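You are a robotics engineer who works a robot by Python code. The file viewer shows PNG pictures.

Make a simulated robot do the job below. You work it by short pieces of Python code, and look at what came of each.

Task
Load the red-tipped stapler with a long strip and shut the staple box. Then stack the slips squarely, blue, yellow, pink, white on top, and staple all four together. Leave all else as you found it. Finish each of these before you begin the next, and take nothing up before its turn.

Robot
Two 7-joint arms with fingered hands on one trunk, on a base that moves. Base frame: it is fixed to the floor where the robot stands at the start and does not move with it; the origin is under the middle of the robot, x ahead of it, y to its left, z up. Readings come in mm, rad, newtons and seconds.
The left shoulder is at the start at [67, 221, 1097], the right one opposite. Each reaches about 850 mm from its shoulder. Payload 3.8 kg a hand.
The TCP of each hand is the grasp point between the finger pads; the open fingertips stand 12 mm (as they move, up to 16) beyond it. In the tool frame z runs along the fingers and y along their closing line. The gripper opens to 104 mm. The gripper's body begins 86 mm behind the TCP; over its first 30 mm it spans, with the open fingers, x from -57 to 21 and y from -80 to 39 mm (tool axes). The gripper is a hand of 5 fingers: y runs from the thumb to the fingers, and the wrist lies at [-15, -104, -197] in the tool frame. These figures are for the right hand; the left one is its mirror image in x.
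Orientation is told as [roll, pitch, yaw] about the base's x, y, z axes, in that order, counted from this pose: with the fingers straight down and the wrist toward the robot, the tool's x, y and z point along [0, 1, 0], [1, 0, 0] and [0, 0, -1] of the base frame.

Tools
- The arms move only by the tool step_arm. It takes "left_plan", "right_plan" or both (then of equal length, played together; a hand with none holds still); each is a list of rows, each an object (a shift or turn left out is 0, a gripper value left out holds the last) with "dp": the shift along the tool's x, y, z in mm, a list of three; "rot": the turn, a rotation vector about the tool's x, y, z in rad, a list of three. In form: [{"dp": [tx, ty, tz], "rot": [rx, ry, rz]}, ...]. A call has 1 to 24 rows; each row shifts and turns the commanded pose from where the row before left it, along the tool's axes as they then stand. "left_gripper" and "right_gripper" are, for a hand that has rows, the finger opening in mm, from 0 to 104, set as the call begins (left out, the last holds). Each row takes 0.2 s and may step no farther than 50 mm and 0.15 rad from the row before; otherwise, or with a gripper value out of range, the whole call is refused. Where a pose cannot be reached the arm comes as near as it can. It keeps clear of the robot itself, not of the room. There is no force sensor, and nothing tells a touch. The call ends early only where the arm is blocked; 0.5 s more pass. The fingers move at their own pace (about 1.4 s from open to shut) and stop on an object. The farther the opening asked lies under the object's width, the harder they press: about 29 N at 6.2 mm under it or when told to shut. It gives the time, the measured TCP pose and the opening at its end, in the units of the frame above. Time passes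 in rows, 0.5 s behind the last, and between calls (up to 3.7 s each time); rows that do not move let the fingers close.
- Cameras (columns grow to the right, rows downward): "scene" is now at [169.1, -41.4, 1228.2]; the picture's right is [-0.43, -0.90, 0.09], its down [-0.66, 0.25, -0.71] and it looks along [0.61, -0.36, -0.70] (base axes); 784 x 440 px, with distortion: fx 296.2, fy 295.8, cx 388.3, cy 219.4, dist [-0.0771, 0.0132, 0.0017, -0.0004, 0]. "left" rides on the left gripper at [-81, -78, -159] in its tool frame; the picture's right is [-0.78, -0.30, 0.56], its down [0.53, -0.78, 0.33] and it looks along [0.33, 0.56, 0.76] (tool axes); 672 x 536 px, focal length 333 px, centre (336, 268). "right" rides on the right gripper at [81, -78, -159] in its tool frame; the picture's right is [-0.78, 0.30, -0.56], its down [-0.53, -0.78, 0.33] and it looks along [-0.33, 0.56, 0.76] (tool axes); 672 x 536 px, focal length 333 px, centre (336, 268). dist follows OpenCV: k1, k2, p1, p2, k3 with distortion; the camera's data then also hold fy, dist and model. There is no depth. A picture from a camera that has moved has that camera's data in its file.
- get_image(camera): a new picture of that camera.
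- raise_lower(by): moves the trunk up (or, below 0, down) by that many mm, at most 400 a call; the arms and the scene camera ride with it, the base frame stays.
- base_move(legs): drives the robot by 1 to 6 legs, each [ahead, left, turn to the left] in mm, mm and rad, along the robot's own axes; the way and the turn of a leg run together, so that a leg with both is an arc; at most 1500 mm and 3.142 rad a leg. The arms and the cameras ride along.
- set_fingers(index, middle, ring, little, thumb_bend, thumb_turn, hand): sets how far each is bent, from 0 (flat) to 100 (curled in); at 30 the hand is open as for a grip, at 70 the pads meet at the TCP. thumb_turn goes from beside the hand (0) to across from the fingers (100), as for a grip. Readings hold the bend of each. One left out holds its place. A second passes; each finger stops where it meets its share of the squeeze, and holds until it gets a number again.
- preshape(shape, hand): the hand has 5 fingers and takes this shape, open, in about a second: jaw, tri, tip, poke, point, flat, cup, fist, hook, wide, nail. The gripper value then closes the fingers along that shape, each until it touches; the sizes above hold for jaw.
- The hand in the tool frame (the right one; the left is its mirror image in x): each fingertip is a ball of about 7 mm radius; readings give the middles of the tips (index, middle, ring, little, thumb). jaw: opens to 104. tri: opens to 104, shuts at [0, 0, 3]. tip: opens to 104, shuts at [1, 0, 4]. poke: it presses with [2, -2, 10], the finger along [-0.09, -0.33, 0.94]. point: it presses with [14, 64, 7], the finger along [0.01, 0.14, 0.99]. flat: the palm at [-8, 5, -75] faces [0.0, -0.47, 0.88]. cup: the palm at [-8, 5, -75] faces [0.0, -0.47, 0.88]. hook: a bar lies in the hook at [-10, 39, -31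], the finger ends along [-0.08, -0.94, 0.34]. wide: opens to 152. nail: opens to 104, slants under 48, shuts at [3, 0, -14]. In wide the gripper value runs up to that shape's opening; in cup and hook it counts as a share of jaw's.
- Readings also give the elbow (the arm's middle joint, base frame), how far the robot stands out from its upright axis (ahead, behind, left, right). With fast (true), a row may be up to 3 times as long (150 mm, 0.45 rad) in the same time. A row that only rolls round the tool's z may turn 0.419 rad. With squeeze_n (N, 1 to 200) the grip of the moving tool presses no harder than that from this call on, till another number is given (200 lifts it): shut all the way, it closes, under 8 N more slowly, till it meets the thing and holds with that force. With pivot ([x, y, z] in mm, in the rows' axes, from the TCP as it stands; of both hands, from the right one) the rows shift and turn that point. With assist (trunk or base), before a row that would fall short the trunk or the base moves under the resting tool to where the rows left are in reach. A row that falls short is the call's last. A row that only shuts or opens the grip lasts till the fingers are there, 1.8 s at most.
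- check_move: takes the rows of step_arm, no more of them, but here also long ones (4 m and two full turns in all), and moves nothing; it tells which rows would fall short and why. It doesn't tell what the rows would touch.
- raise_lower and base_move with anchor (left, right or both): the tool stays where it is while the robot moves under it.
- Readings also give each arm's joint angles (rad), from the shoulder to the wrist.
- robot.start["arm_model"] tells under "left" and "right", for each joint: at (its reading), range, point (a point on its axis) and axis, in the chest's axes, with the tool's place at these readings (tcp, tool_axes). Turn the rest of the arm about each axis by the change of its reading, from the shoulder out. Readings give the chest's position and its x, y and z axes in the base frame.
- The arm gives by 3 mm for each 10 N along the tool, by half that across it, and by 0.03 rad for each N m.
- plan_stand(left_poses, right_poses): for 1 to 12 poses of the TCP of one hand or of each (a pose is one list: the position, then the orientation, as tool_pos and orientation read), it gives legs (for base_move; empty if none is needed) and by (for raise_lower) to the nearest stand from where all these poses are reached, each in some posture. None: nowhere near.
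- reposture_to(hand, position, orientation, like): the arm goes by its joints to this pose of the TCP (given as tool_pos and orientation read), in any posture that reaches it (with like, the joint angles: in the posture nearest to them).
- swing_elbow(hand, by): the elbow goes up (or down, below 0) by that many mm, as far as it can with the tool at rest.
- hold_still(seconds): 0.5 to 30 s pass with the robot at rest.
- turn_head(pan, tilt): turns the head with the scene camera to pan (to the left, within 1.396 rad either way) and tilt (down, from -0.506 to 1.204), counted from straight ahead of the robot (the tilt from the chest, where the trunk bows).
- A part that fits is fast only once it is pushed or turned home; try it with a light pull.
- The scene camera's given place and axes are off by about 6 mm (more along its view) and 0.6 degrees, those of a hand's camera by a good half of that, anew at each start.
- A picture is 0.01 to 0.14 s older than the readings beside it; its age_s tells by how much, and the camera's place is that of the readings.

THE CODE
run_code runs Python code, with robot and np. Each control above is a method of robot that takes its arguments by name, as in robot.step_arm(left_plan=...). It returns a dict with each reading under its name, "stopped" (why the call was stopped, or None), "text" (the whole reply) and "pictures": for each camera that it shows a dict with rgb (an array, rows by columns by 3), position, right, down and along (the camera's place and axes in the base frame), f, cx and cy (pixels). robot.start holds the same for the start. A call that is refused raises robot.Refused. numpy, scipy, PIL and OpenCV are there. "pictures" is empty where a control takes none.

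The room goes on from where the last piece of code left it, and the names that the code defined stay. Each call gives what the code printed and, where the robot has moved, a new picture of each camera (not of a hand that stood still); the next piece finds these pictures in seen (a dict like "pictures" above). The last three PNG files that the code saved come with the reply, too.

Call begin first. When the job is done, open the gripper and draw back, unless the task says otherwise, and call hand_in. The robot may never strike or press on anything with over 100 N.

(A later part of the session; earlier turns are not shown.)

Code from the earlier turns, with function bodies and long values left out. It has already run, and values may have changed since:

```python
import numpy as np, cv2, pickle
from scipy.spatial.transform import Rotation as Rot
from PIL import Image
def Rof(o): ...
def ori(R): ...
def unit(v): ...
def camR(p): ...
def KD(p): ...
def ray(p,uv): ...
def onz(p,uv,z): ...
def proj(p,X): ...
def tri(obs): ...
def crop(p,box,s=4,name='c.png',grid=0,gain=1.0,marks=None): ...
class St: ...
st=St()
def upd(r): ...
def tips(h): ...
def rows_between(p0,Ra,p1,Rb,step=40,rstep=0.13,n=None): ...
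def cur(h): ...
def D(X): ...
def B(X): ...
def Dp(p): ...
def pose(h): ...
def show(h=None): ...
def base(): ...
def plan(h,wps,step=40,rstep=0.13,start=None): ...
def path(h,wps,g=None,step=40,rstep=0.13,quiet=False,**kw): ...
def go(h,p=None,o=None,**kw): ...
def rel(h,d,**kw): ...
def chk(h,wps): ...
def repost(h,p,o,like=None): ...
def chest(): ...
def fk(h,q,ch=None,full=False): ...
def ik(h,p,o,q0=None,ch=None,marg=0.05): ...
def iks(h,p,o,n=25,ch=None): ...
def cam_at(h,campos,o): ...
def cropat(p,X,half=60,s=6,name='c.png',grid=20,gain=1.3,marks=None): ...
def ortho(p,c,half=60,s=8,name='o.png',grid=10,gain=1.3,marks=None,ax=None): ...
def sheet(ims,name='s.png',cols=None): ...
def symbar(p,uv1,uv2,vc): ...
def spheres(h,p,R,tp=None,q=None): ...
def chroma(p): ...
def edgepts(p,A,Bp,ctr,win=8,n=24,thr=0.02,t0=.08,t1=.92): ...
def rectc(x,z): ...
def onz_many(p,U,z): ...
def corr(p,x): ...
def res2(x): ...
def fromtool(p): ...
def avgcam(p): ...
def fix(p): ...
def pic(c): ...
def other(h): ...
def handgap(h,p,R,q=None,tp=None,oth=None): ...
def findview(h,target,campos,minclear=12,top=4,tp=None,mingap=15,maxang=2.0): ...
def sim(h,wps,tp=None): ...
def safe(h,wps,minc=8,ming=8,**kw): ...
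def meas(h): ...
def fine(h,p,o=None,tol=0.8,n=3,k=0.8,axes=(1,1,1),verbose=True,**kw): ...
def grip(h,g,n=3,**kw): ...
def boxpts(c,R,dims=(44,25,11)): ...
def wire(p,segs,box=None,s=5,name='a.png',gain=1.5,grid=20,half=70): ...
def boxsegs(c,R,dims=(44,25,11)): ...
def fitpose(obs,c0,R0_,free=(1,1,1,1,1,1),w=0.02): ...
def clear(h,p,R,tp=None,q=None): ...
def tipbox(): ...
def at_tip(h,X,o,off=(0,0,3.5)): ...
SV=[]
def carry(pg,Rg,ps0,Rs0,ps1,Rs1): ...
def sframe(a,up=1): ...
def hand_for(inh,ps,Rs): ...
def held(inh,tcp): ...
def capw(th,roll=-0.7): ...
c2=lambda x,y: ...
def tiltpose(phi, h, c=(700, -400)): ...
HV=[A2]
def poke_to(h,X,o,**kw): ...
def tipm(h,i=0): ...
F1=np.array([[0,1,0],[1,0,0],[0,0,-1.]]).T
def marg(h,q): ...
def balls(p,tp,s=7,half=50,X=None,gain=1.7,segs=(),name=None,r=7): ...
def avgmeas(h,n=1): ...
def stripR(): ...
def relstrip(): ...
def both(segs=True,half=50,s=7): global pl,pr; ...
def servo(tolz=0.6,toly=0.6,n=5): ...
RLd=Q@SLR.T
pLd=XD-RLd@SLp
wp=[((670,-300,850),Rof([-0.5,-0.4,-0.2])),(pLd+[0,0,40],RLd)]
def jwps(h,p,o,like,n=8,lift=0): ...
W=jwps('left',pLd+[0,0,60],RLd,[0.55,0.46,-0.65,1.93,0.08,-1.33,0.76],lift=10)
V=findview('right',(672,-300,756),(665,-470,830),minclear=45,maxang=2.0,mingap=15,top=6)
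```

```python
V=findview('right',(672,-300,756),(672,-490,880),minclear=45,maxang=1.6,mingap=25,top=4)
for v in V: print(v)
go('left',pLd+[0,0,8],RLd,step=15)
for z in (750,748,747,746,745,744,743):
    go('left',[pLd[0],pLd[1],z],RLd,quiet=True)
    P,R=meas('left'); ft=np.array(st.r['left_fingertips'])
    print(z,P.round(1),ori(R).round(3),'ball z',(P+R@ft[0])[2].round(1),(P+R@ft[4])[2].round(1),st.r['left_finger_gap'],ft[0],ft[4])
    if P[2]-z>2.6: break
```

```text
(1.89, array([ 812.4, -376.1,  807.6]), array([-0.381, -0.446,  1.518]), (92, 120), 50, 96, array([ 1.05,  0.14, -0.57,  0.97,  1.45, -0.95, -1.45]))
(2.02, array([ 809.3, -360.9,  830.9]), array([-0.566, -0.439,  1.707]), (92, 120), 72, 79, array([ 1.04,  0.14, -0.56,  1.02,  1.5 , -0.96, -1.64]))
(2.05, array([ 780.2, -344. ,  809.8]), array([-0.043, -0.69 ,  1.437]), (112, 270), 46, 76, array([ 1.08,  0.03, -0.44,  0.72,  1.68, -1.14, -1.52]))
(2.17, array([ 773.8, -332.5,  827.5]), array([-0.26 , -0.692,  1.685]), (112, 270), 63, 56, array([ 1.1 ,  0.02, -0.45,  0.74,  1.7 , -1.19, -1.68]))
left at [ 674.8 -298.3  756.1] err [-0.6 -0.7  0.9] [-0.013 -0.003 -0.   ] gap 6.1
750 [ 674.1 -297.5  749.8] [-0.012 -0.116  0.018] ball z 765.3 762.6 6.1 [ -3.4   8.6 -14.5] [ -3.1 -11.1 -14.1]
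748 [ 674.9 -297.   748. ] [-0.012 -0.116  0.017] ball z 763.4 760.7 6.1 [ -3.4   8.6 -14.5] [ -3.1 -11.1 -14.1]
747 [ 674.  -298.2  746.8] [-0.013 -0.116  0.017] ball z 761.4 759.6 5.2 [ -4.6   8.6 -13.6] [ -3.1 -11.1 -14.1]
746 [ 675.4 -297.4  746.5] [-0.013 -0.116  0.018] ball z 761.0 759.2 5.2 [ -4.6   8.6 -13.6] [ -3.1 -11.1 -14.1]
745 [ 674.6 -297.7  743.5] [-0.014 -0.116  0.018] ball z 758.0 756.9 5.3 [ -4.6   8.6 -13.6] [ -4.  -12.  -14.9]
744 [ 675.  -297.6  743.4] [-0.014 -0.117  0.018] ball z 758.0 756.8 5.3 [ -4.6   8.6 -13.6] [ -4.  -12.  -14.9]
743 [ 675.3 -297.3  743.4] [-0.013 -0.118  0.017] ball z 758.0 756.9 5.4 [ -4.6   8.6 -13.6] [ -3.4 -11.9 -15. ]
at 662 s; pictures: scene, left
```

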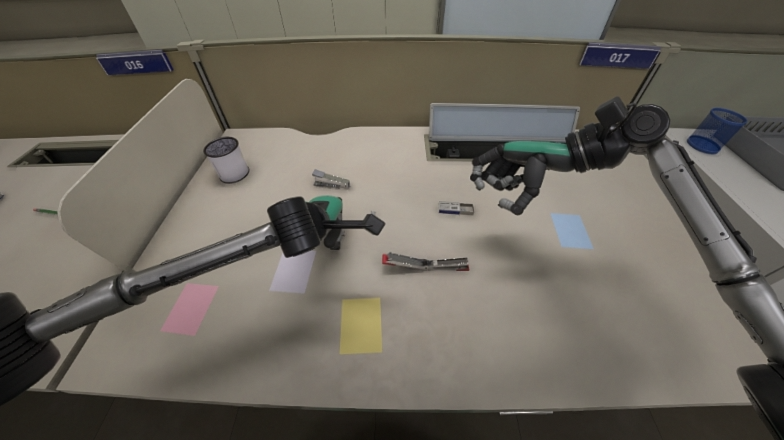

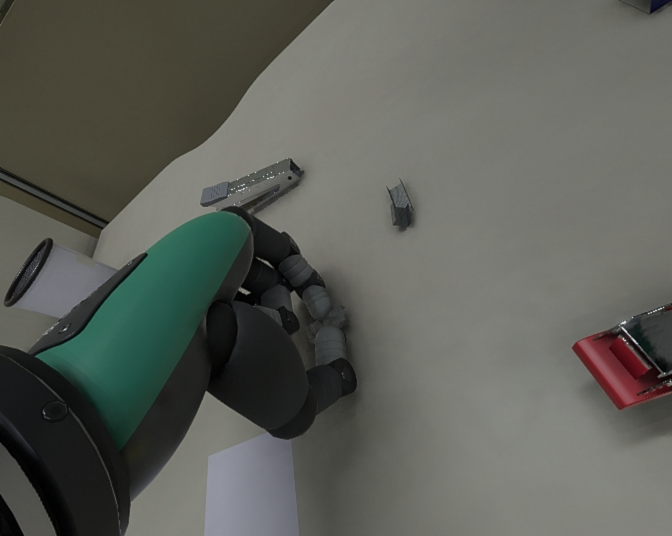

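```python
def lview(X=None,half=40,s=9,gain=1.9):
    p=pic('left'); P,R=p['tcp']; X=P+R@np.array([-3,-1.5,-10]) if X is None else X
    return p,cropat(p,X,half,s,None,20,gain)
p0,a=lview()
grip('left',14,4)
p1,b=lview()
P,R=p1['tcp']; ft=p1['ft']['left']; print(P,(P+R@ft[0]).round(1),(P+R@ft[4]).round(1))
sheet([a,b],'a.png')
```

```text
left gap 14.1 idx [-3.3, 12.9, -13.1] thumb [-4.7, -15.9, -14.9] pos [ 675.3 -296.7  744.2]
[ 675.172 -297.219  744.29 ] [ 686.5 -300.1  758.8] [ 657.7 -302.   757.3]
at 664 s; pictures: scene, left, a.png
```

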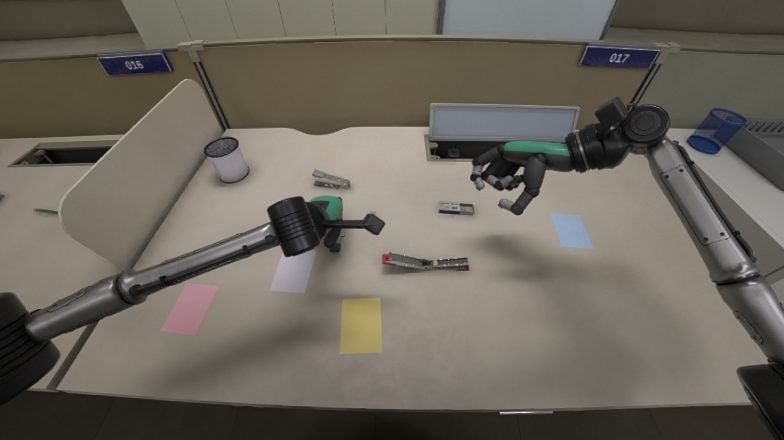

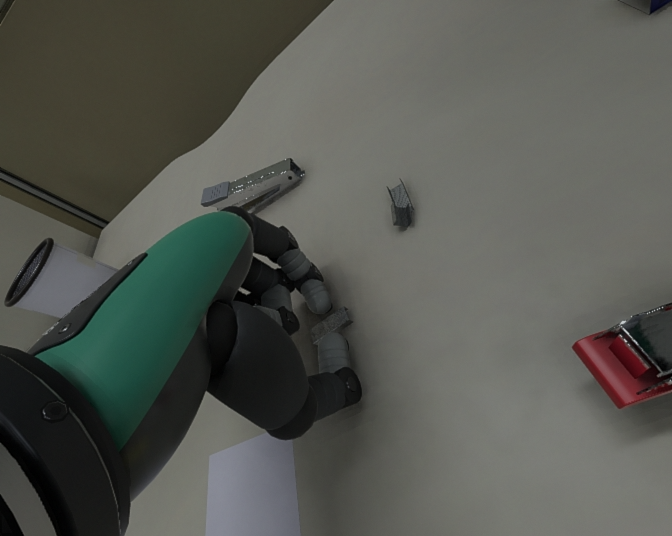

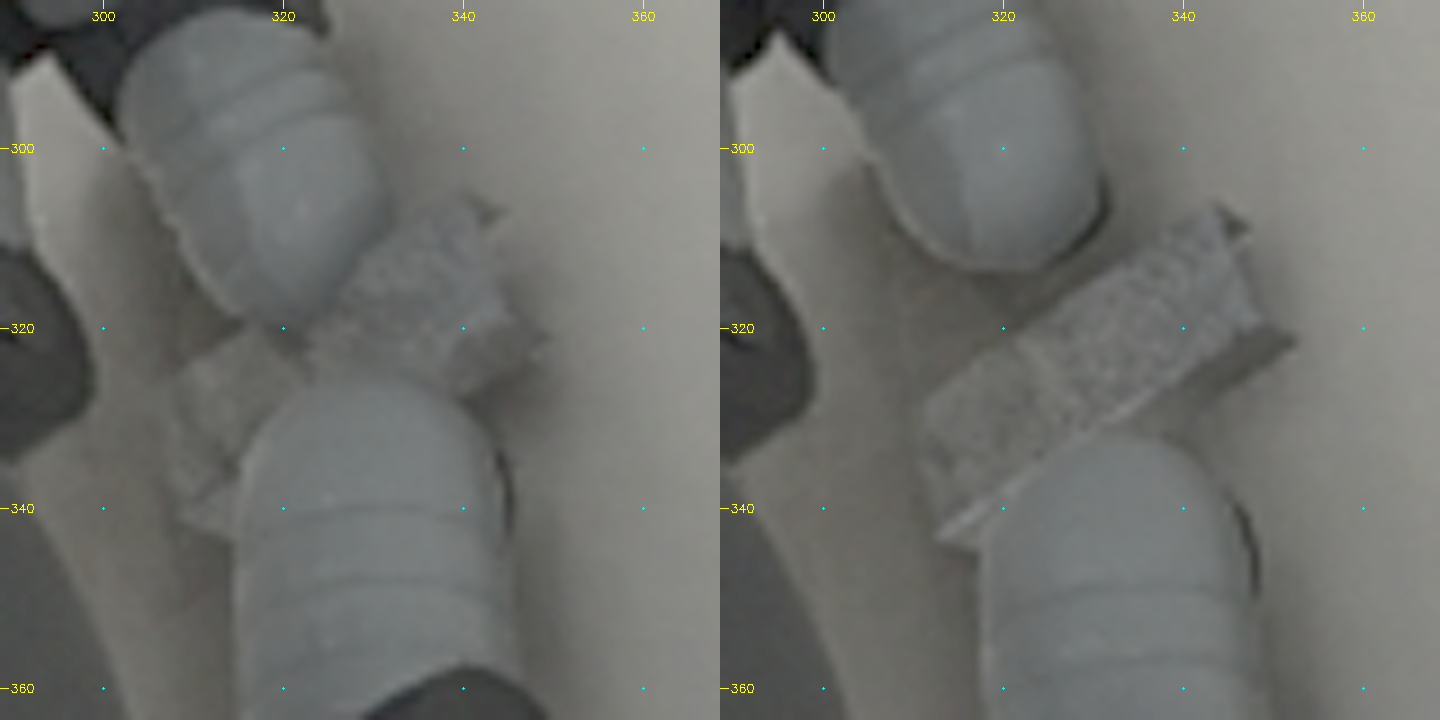

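```python
w,l,hh=4.4,12.4,2.3
obs=[(p1,(w,-l,hh),(343.8,306.1)),(p1,(w,-l,-hh),(347.4,308.9)),(p1,(-w,-l,hh),(348.8,319.3)),(p1,(-w,-l,-hh),(352.8,321.4)),(p1,(w,l,hh),(310.8,328.6)),(p1,(-w,l,hh),(312.7,343.2))]
c,Rq=fitpose(obs,np.array([672,-300,752.3]),np.eye(3),free=(1,1,0,0,0,1)); print(c,Rot.from_matrix(Rq).as_rotvec())
c2,Rq2=fitpose(obs,np.array([672,-300,752.3]),np.eye(3),free=(1,1,1,0,0,1)); print(c2,Rot.from_matrix(Rq2).as_rotvec())
yaw=Rot.from_matrix(Rq).as_rotvec()[2]
Rg=Rof([0.012,-0.03,yaw]); pg=c-Rg@np.array([-3.3,-1.0,-8.6]); print(pg)
go('left',pg+[0,0,2],Rg,quiet=True,rstep=0.04)
fine('left',pg,Rg,tol=0.6,n=3)
p2,a=lview(); P,R=p2['tcp']; ft=p2['ft']['left']; print(P,(P+R@ft[0]).round(1),(P+R@ft[4]).round(1))
grip('left',0,5,squeeze_n=4)
p3,b=lview(); P,R=p3['tcp']; ft=p3['ft']['left']; print(P,(P+R@ft[0]).round(1),(P+R@ft[4]).round(1))
sheet([a,b],'a.png')
```

```text
px res 1.13
[ 672.761 -299.495  752.3  ] [0.   0.   0.07]
px res 1.01
[ 673.184 -299.155  751.648] [0.    0.    0.071]
[ 673.778 -296.013  743.774]
left fine [ 673.6 -296.7  744.4] err [-0.2 -0.7  0.6] [-0.007  0.001  0.   ] it 3 cmd [ 675.2 -296.8  743.8]
[ 673.601 -296.722  744.386] [ 687.8 -299.2  758.1] [ 658.2 -300.1  759.5]
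left gap 5.3 idx [-4.1, 8.3, -14.2] thumb [-1.6, -11.5, -15.1] pos [ 673.7 -296.4  743.7]
[ 673.94  -296.834  744.481] [ 682.1 -300.4  758.9] [ 662.2 -299.3  759.2]
at 669 s; pictures: scene, left, a.png
```

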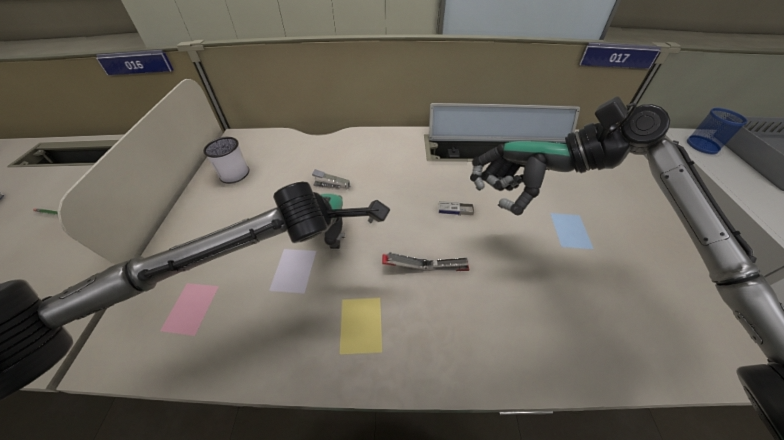

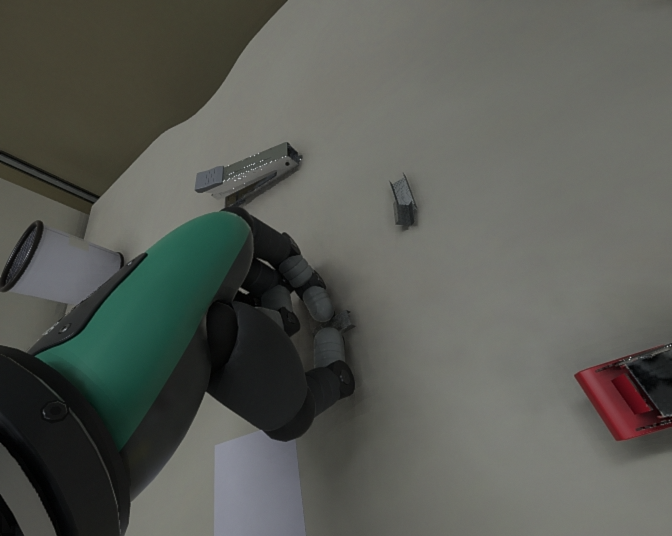

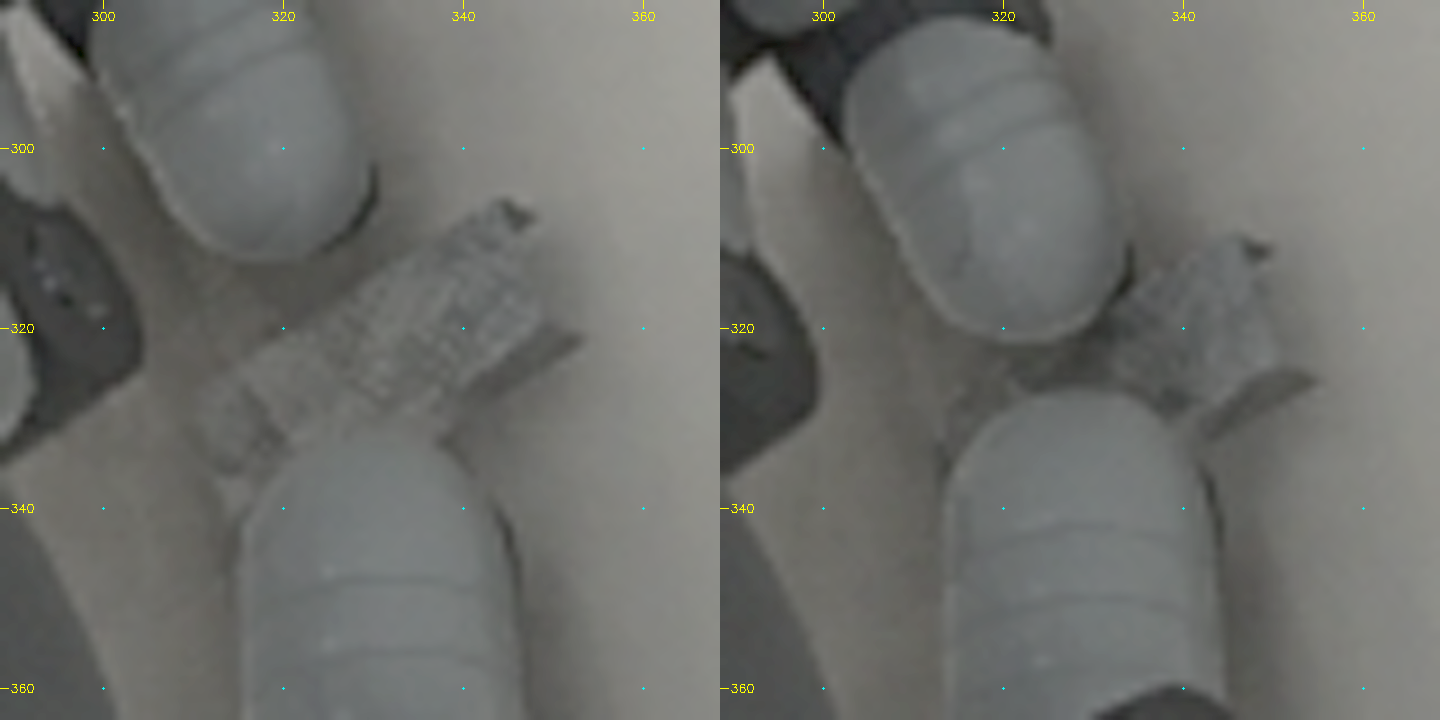

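```python
upd(robot.hold_still(seconds=1)); print(st.r['left_finger_gap'])
p3,a=lview()
rel('left',[0,0,12],step=4)
p4,b=lview(); print(p4['ft']['left'][[0,4]],st.r['left_finger_gap'])
sheet([a,b],'a.png')
```

```text
5.3
left at [ 673.6 -297.6  756.1] err [-1.5 -0.8  0.3] [-0.009 -0.001 -0.002] gap 5.1
[[ -4.1   8.3 -14.2]
 [ -1.6 -11.5 -15.1]] 5.1
at 670 s; pictures: scene, left, a.png
```

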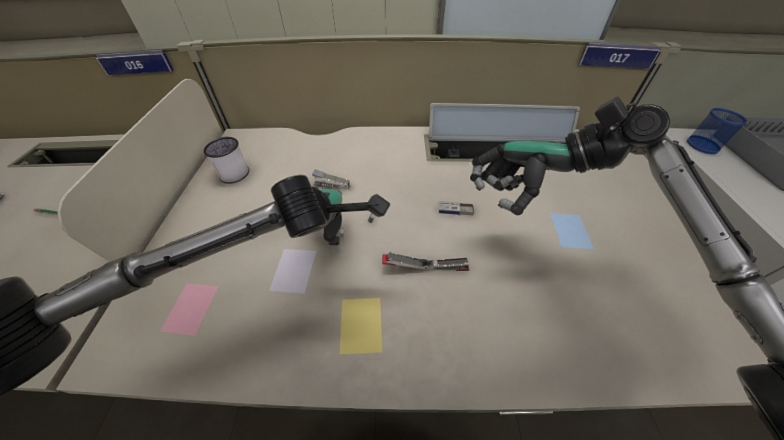

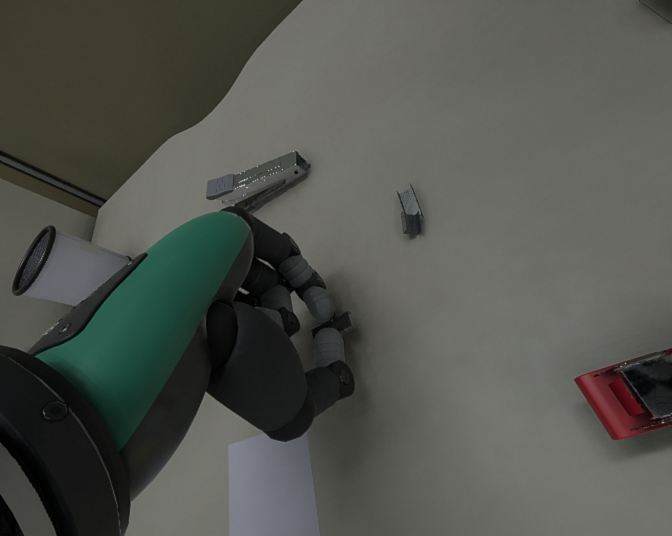

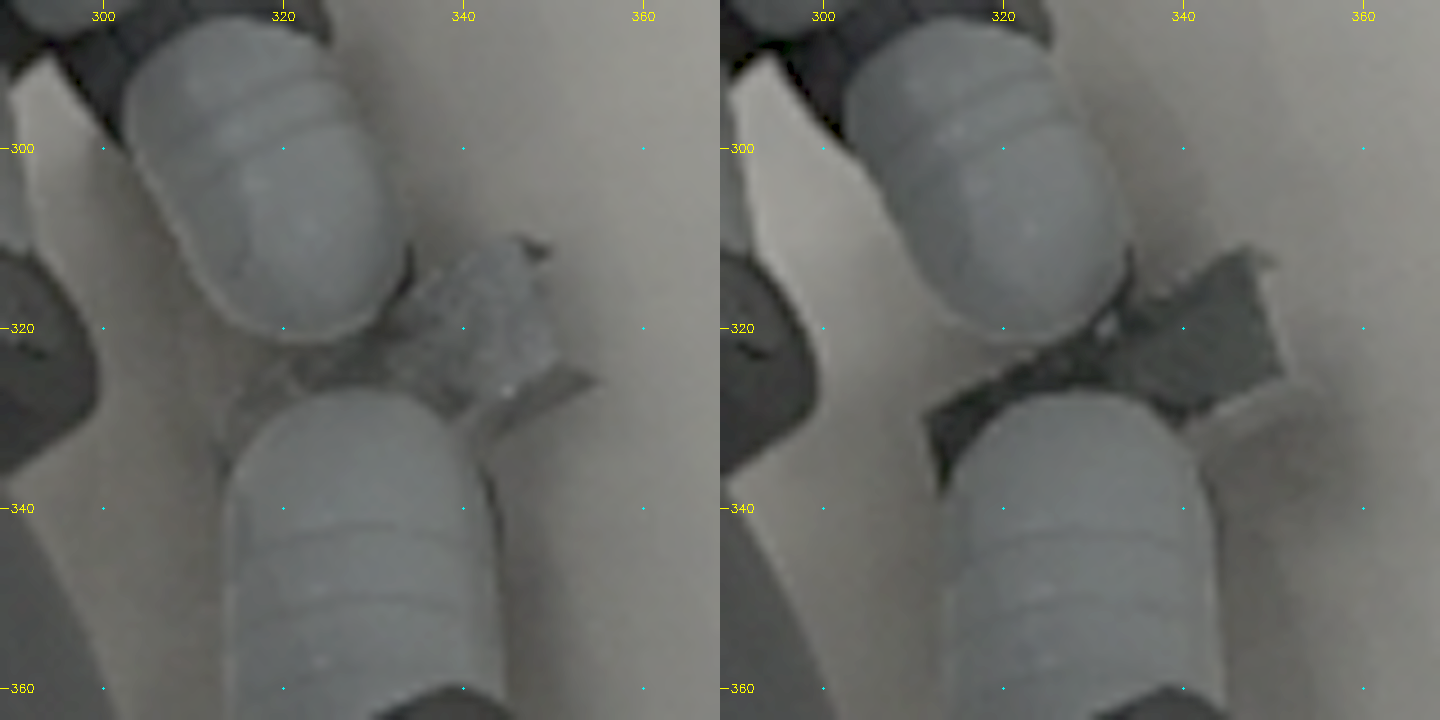

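```python
Pl,Rl=p4['tcp']
obs=[(p4,(w,-l,hh),(347.1,311.0)),(p4,(w,-l,-hh),(350.8,312.7)),(p4,(-w,-l,hh),(351.2,325.3)),(p4,(-w,-l,-hh),(355.4,326.4)),(p4,(w,l,hh),(311,329.8))]
c,Rq=fitpose(obs,np.array([673,-300,764.]),np.eye(3),free=(1,1,0,1,1,1),w=0.1)
SLp=Rl.T@(c-Pl); SLR=Rl.T@Rq; print(SLp.round(1),Rot.from_matrix(SLR@F1).as_rotvec(),Rot.from_matrix(Rq).as_rotvec())
ok=safe('right',[((660,-730,900),None)],minc=15,ming=10)
wp=[((674,-310,800),None),((660,-517,805),Rof([0,-0.03,0])),((602,-515,800),Rof([-0.1,-0.03,0]))]
print(sim('left',wp))
if ok: safe('left',wp,minc=0,ming=15,step=25)
show()
V=findview('right',(600,-517,770),(600,-680,840),minclear=25,maxang=2.2,mingap=15,top=6)
for v in V: print(v)
```

```text
px res 0.56
[-2.8 -3.5 -8.1] [0.    0.018 0.055] [ 0.023 -0.028  0.015]
right at [ 661.2 -729.2  902.7] err [1.2 0.8 2.7] [ 0.005 -0.002  0.   ] gap 34.9
(0.0, 26.0, 129.4, array([ 1.15,  0.19, -1.33,  1.82,  0.33, -1.61,  1.41]))
left at [ 600.1 -514.5  802.1] err [-1.9  0.5  2.1] [-0.013  0.003  0.003] gap 5.0
left [ 600.1 -514.5  802.1] [-0.113 -0.027  0.003] gap 5.0 nail q [ 1.15  0.2  -1.33  1.84  0.34 -1.61  1.43] elb [ 437. -158.  932.]
right [ 661.1 -728.7  902.5] [ 0.701 -0.005  0.6  ] gap 34.9 nail q [ 0.83  0.86 -0.16  1.3   1.73 -1.64 -0.26] elb [ 337. -850.  956.]
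(1.45, array([ 707.4, -522.8,  799.2]), array([-0.053, -0.865,  1.46 ]), (112, 270), 27, 60, array([ 0.7 ,  0.34, -0.15,  1.11,  1.88, -1.43, -1.57]))
(1.56, array([ 740.1, -552.3,  795.5]), array([-0.434, -0.62 ,  1.572]), (92, 120), 33, 76, array([ 0.64,  0.42, -0.16,  1.31,  1.71, -1.22, -1.69]))
(1.57, array([ 700.4, -514.5,  818.3]), array([-0.336, -0.858,  1.754]), (112, 270), 45, 41, array([ 0.7 ,  0.33, -0.15,  1.16,  1.89, -1.49, -1.71]))
(1.68, array([ 689.4, -507. ,  835.8]), array([-0.594, -0.801,  2.024]), (112, 270), 56, 21, array([ 0.7 ,  0.33, -0.14,  1.23,  1.9 , -1.54, -1.85]))
(1.7, array([ 735.4, -541.3,  820.9]), array([-0.657, -0.6  ,  1.78 ]), (92, 120), 57, 59, array([ 0.63,  0.41, -0.14,  1.37,  1.75, -1.26, -1.85]))
(1.75, array([ 718.1, -529.4,  803.9]), array([-0.687, -0.394,  1.93 ]), (192, 130), 45, 30, array([ 0.65,  0.45, -0.23,  1.42,  1.66, -1.31, -1.91]))
at 675 s; pictures: scene, right, left
```

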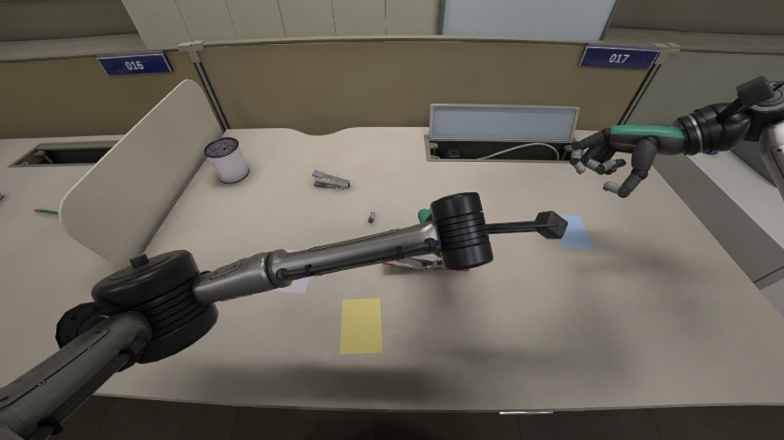

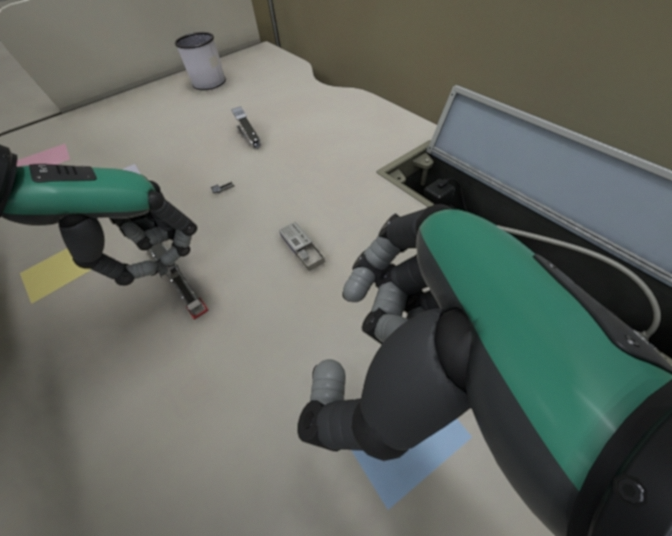

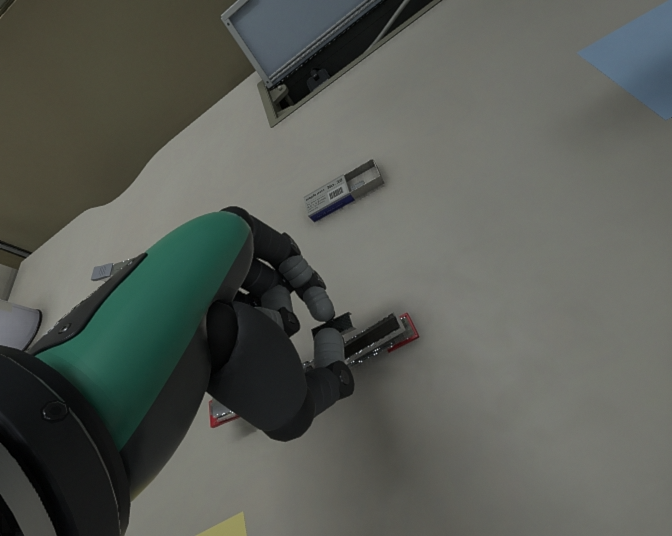

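```python
V=findview('right',(600,-517,770),(600,-635,835),minclear=27,maxang=2.2,mingap=18,top=6)
for v in V: print(v)
v=V[0]
wp=[((740,-640,880),Rof([0.1,-0.4,1.2])),(v[1]+[0,0,40],Rof(v[2])),(v[1],Rof(v[2]))]
print(sim('right',wp))
ok=safe('right',wp,minc=25,ming=15)
pl=pic('left'); pr=pic('right')
Pl,Rl=pl['tcp']; X=Pl+Rl@SLp; Xm=np.array([600,-517,768.])
sheet([cropat(pr,(X+Xm)/2,85,4,None,20,1.6),cropat(pl,(X+Xm)/2,85,4,None,20,1.8)],'a.png')
```

```text
(1.55, array([ 701.2, -473.3,  795.7]), array([-0.29 , -0.764,  1.713]), (112, 270), 29, 23, array([ 0.7 ,  0.3 , -0.24,  1.2 ,  1.79, -1.38, -1.67]))
(1.67, array([ 736.5, -500.9,  798.8]), array([-0.603, -0.509,  1.738]), (92, 120), 38, 37, array([ 0.64,  0.39, -0.26,  1.41,  1.63, -1.15, -1.76]))
(0.0, 29.2, 23.0, array([ 0.7 ,  0.3 , -0.24,  1.2 ,  1.79, -1.38, -1.67]))
right at [ 703.2 -472.9  799.1] err [2.  0.4 3.4] [ 0.    -0.001 -0.   ] gap 34.9
at 678 s; pictures: scene, right, a.png
```

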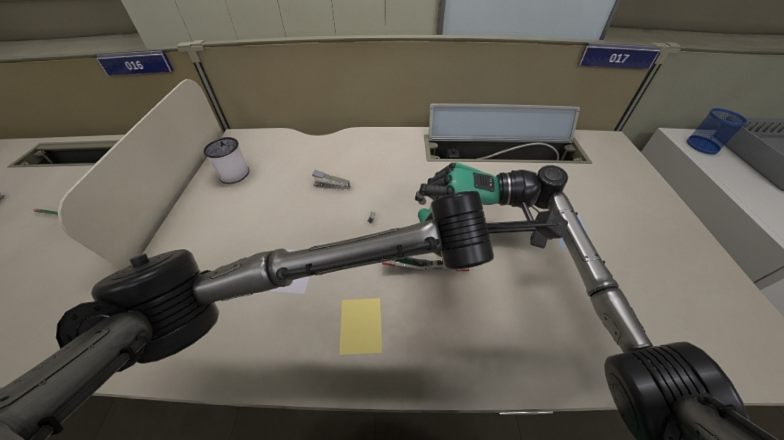

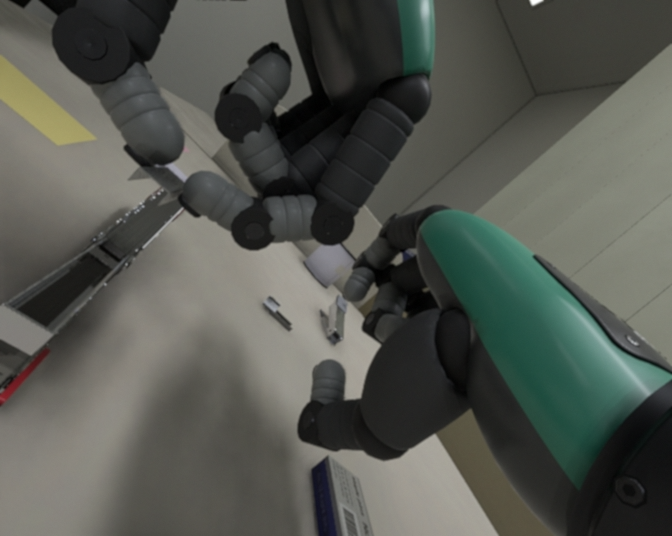

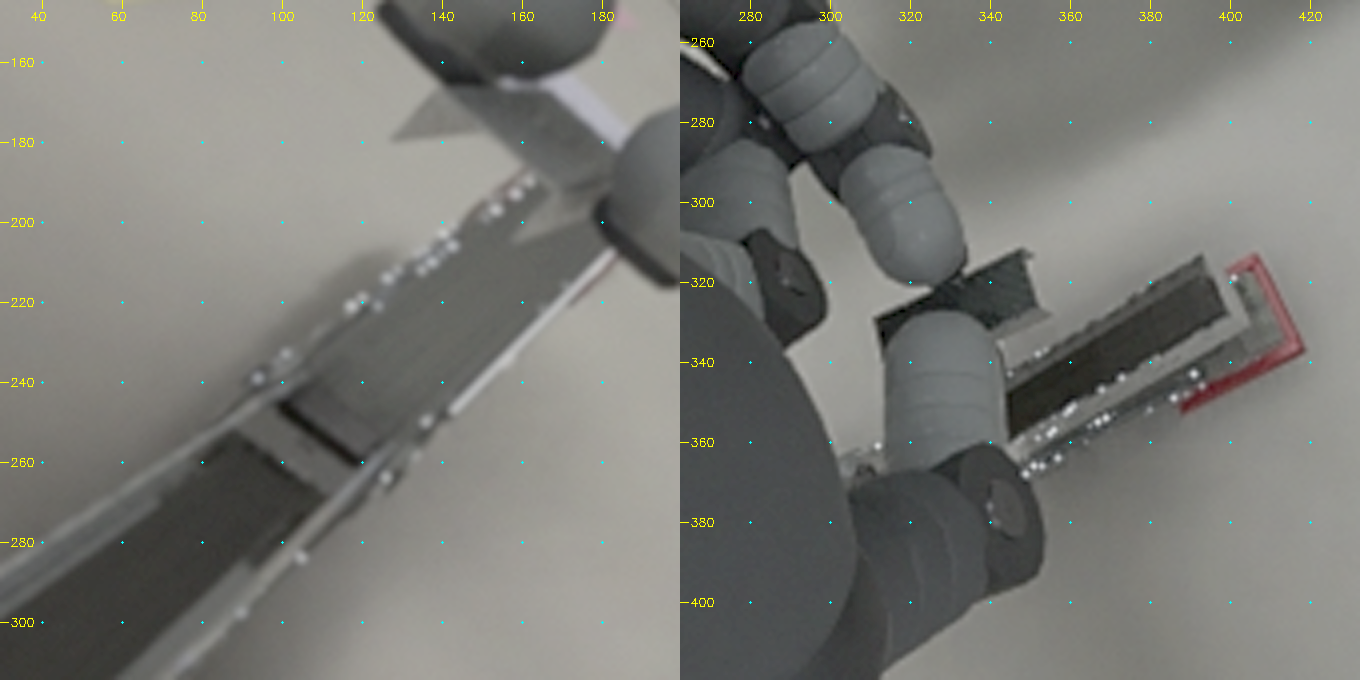

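```python
def vax(p,X):
    d=unit(np.array(X,float)-p['position']); a=unit(np.cross(d,[0,0,1.])); return a,np.cross(a,d)
def vview(p,X,half=(25,30),s=12,gain=1.6,segs=(),grid=5,name=None,col=(0,255,0)):
    X=np.array(X,float); a,b=vax(p,X); im=ortho(p,X,half,s,None,grid,gain,None,(a,b)); H,W=im.shape[:2]; n=np.cross(a,b); o=p['position']
    for g in segs:
        U=[]
        for m in np.array(g,float):
            d=m-o; q=o+d*((X-o)@n)/(d@n)-X; U.append([(W/2+q@a*s)*16,(H/2-q@b*s)*16])
        cv2.polylines(im,[np.round(U).astype(np.int32)],False,col,1,cv2.LINE_AA,4)
    if name: Image.fromarray(im).save(name)
    return im
def vpix(p,X,half,s,xy):
    """pixel of a vview -> pixel of the picture"""
    X=np.array(X,float); a,b=vax(p,X); hw,hh=(half,half) if np.isscalar(half) else half
    return proj(p,X+(xy[0]/s-hw)*a+(hh-xy[1]/s)*b)[0]
print(pr['position'])
Xv=np.array([600,-525,786.])
a=vview(pr,Xv,(22,42),12)
sg=boxsegs(X,Rl@SLR,(8.8,24.8,4.6))
b=vview(pr,Xv,(22,42),12,segs=sg)
sheet([a,b],'a.png')
```

```text
[ 605.537 -627.194  838.93 ]
at 678 s; pictures: a.png
```

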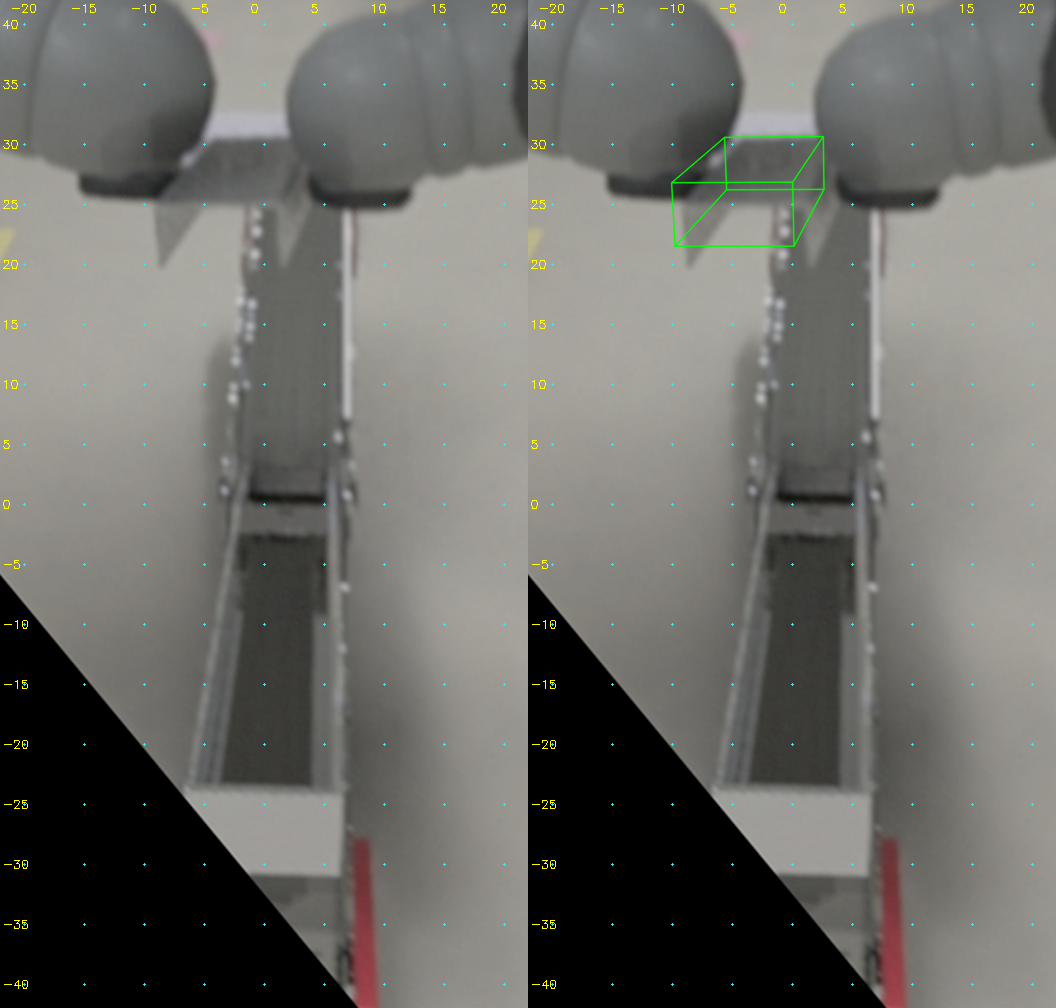

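```python
a=crop(pl,(300,295,425,385),11,'a.png',10,1.9)
```

```text
at 678 s; pictures: a.png
```

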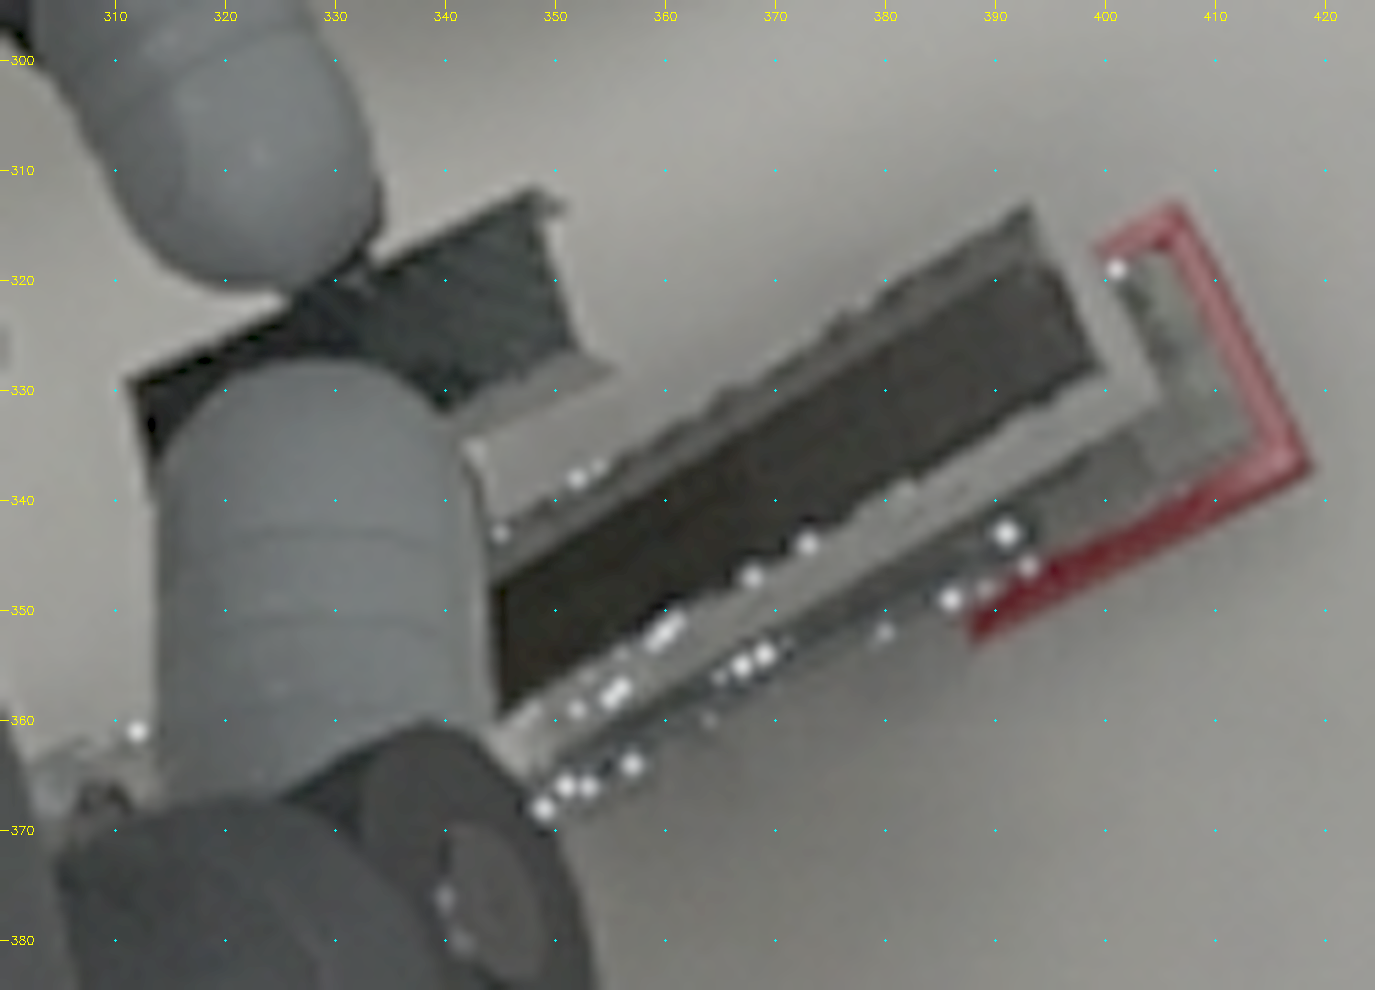

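```python
vp=lambda xy: vpix(pr,Xv,(22,42),12,xy)
for w,hh,l in ((4.4,2.3,12.4),(4.4,2.4,12.4),(4.5,2.4,12.5),(4.4,2.5,12.4)):
    obs=[(pl,(w,-l,hh),(348.0,311.5)),(pl,(w,-l,-hh),(351.5,313.4)),(pl,(-w,-l,hh),(352.1,326.4)),(pl,(-w,-l,-hh),(355.8,328.0)),(pl,(w,l,hh),(311.1,329.2)),
     (pr,(-w,-l,hh),vp((155,202))),(pr,(w,-l,hh),vp((278,202))),(pr,(-w,-l,-hh),vp((161,267))),(pr,(w,-l,-hh),vp((284,267))),(pr,(-w,l,hh),vp((207,139)))]
    c,Rq=fitpose(obs,X,Rl@SLR); print(w,hh,l,c.round(1),Rot.from_matrix(Rq).as_euler('xyz'),(Rl.T@(c-Pl)).round(1))
A=tri([(pl,(400.3,328.3)),(pr,vp((185,789)))]); Bq=tri([(pl,(393.2,313.1)),(pr,vp((345,792)))]); print(A,Bq)
# wall tops projected on the sloped plane
def onplane(p,uv,X0,n):
    o,d=ray(p,uv); return o+d*((X0-o)@n)/(d@n)
nM=np.array([0,np.sin(0.12),np.cos(0.12)]); M0=(A[0]+Bq[0])/2
for xy in ((185,789),(345,792),(215,640),(341,640),(236,520),(339,520)): print(xy,onplane(pr,vp(xy),M0,nM).round(2))
for xy in ((222,783),(311,783),(237,620),(314,620)): print('rail',xy,onplane(pr,vp(xy),M0-nM*1.5,nM).round(2))
for uv in ((393.2,313.1),(400.3,328.3),(345,343),(345,360.3)): print(uv,onplane(pl,uv,M0,nM).round(2))
```

```text
px res 1.37
4.4 2.3 12.4 [ 597.5 -515.9  809.4] [-0.032 -0.042 -0.056] [-2.2 -2.7 -7.1]
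px res 1.38
4.4 2.4 12.4 [ 597.5 -515.9  809.3] [-0.035 -0.044 -0.056] [-2.2 -2.6 -7. ]
px res 1.21
4.5 2.4 12.5 [ 597.5 -515.8  809.3] [-0.038 -0.041 -0.058] [-2.  -2.6 -7. ]
px res 1.59
4.4 2.5 12.4 [ 597.5 -515.9  809.3] [-0.038 -0.046 -0.056] [-2.1 -2.6 -7. ]
(array([ 594.806, -543.715,  770.845]), [0.2, 0.2]) (array([ 606.668, -543.379,  770.511]), [0.6, 0.6])
(185, 789) [ 594.91 -543.31  770.65]
(345, 792) [ 607.19 -542.95  770.61]
(215, 640) [ 594.96 -517.53  767.54]
(341, 640) [ 606.84 -516.74  767.45]
(236, 520) [ 594.66 -486.29  763.77]
(339, 520) [ 606.56 -485.45  763.67]
rail (222, 783) [ 597.47 -540.07  768.75]
rail (311, 783) [ 604.54 -539.62  768.69]
rail (237, 620) [ 596.49 -510.06  765.13]
rail (314, 620) [ 604.17 -509.54  765.07]
(393.2, 313.1) [ 605.94 -543.67  770.69]
(400.3, 328.3) [ 594.69 -543.78  770.71]
(345, 343) [ 605.05 -504.07  765.92]
(345, 360.3) [ 594.32 -499.95  765.42]
at 678 s; pictures: none, as the robot has not moved
```

```python
w,hh,l=4.45,2.35,12.45
c,Rq=fitpose([(p_,(np.sign(m[0])*w,np.sign(m[1])*l,np.sign(m[2])*hh),uv) for p_,m,uv in obs],X,Rl@SLR)
SLp=Rl.T@(c-Pl); SLR=Rl.T@Rq
QM=Rot.from_euler('xyz',[-0.12,0,0.0]).as_matrix(); XM=np.array([600.8,-526,771.0])
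Rerr=Rl@cur('left')[1].T
RLm=Rerr.T@QM@SLR.T; print(ori(RLm))
def lpos(Xs): return Xs-(QM@SLR.T)@SLp
fine('left',lpos(XM+[0,0,5]),RLm,tol=0.5,n=2,step=12,rstep=0.05)
def magview(name='a.png',s=20,half=(17,22)):
    global pl,pr,Xv,HV,SV
    pl=pic('left'); pr=pic('right'); Pl,Rl=pl['tcp']; X=Pl+Rl@SLp; Q=Rl@SLR
    Xv=np.array([600.8,-530,772.]); HV=half; SV=s
    sg=boxsegs(X,Q,(2*w,2*l,2*hh))
    sheet([vview(pr,Xv,half,s),vview(pr,Xv,half,s,segs=sg)],name)
    cropat(pl,XM,48,9,'b.png',10,1.9)
    print('strip',X.round(2),Rot.from_matrix(Q).as_euler('xyz'),'gap',st.r['left_finger_gap'],'cam',pr['position'].round(1))
magview()
```

```text
px res 1.29
[-0.182  0.016  0.056]
left at [ 601.8 -526.   769.5] err [-2.3 -0.6  2.2] [-0.009 -0.001 -0.001] gap 4.4
left fine [ 602.3 -525.6  769.6] err [-0.9 -0.5  0.9] [-0.008 -0.001 -0.001] it 2 cmd [ 604.1 -525.4  767.3]
strip [ 599.83 -526.5   776.94] [-0.12  -0.004 -0.002] gap 4.4 cam [ 606.3 -627.6  840. ]
at 680 s; pictures: scene, left, a.png, b.png
```

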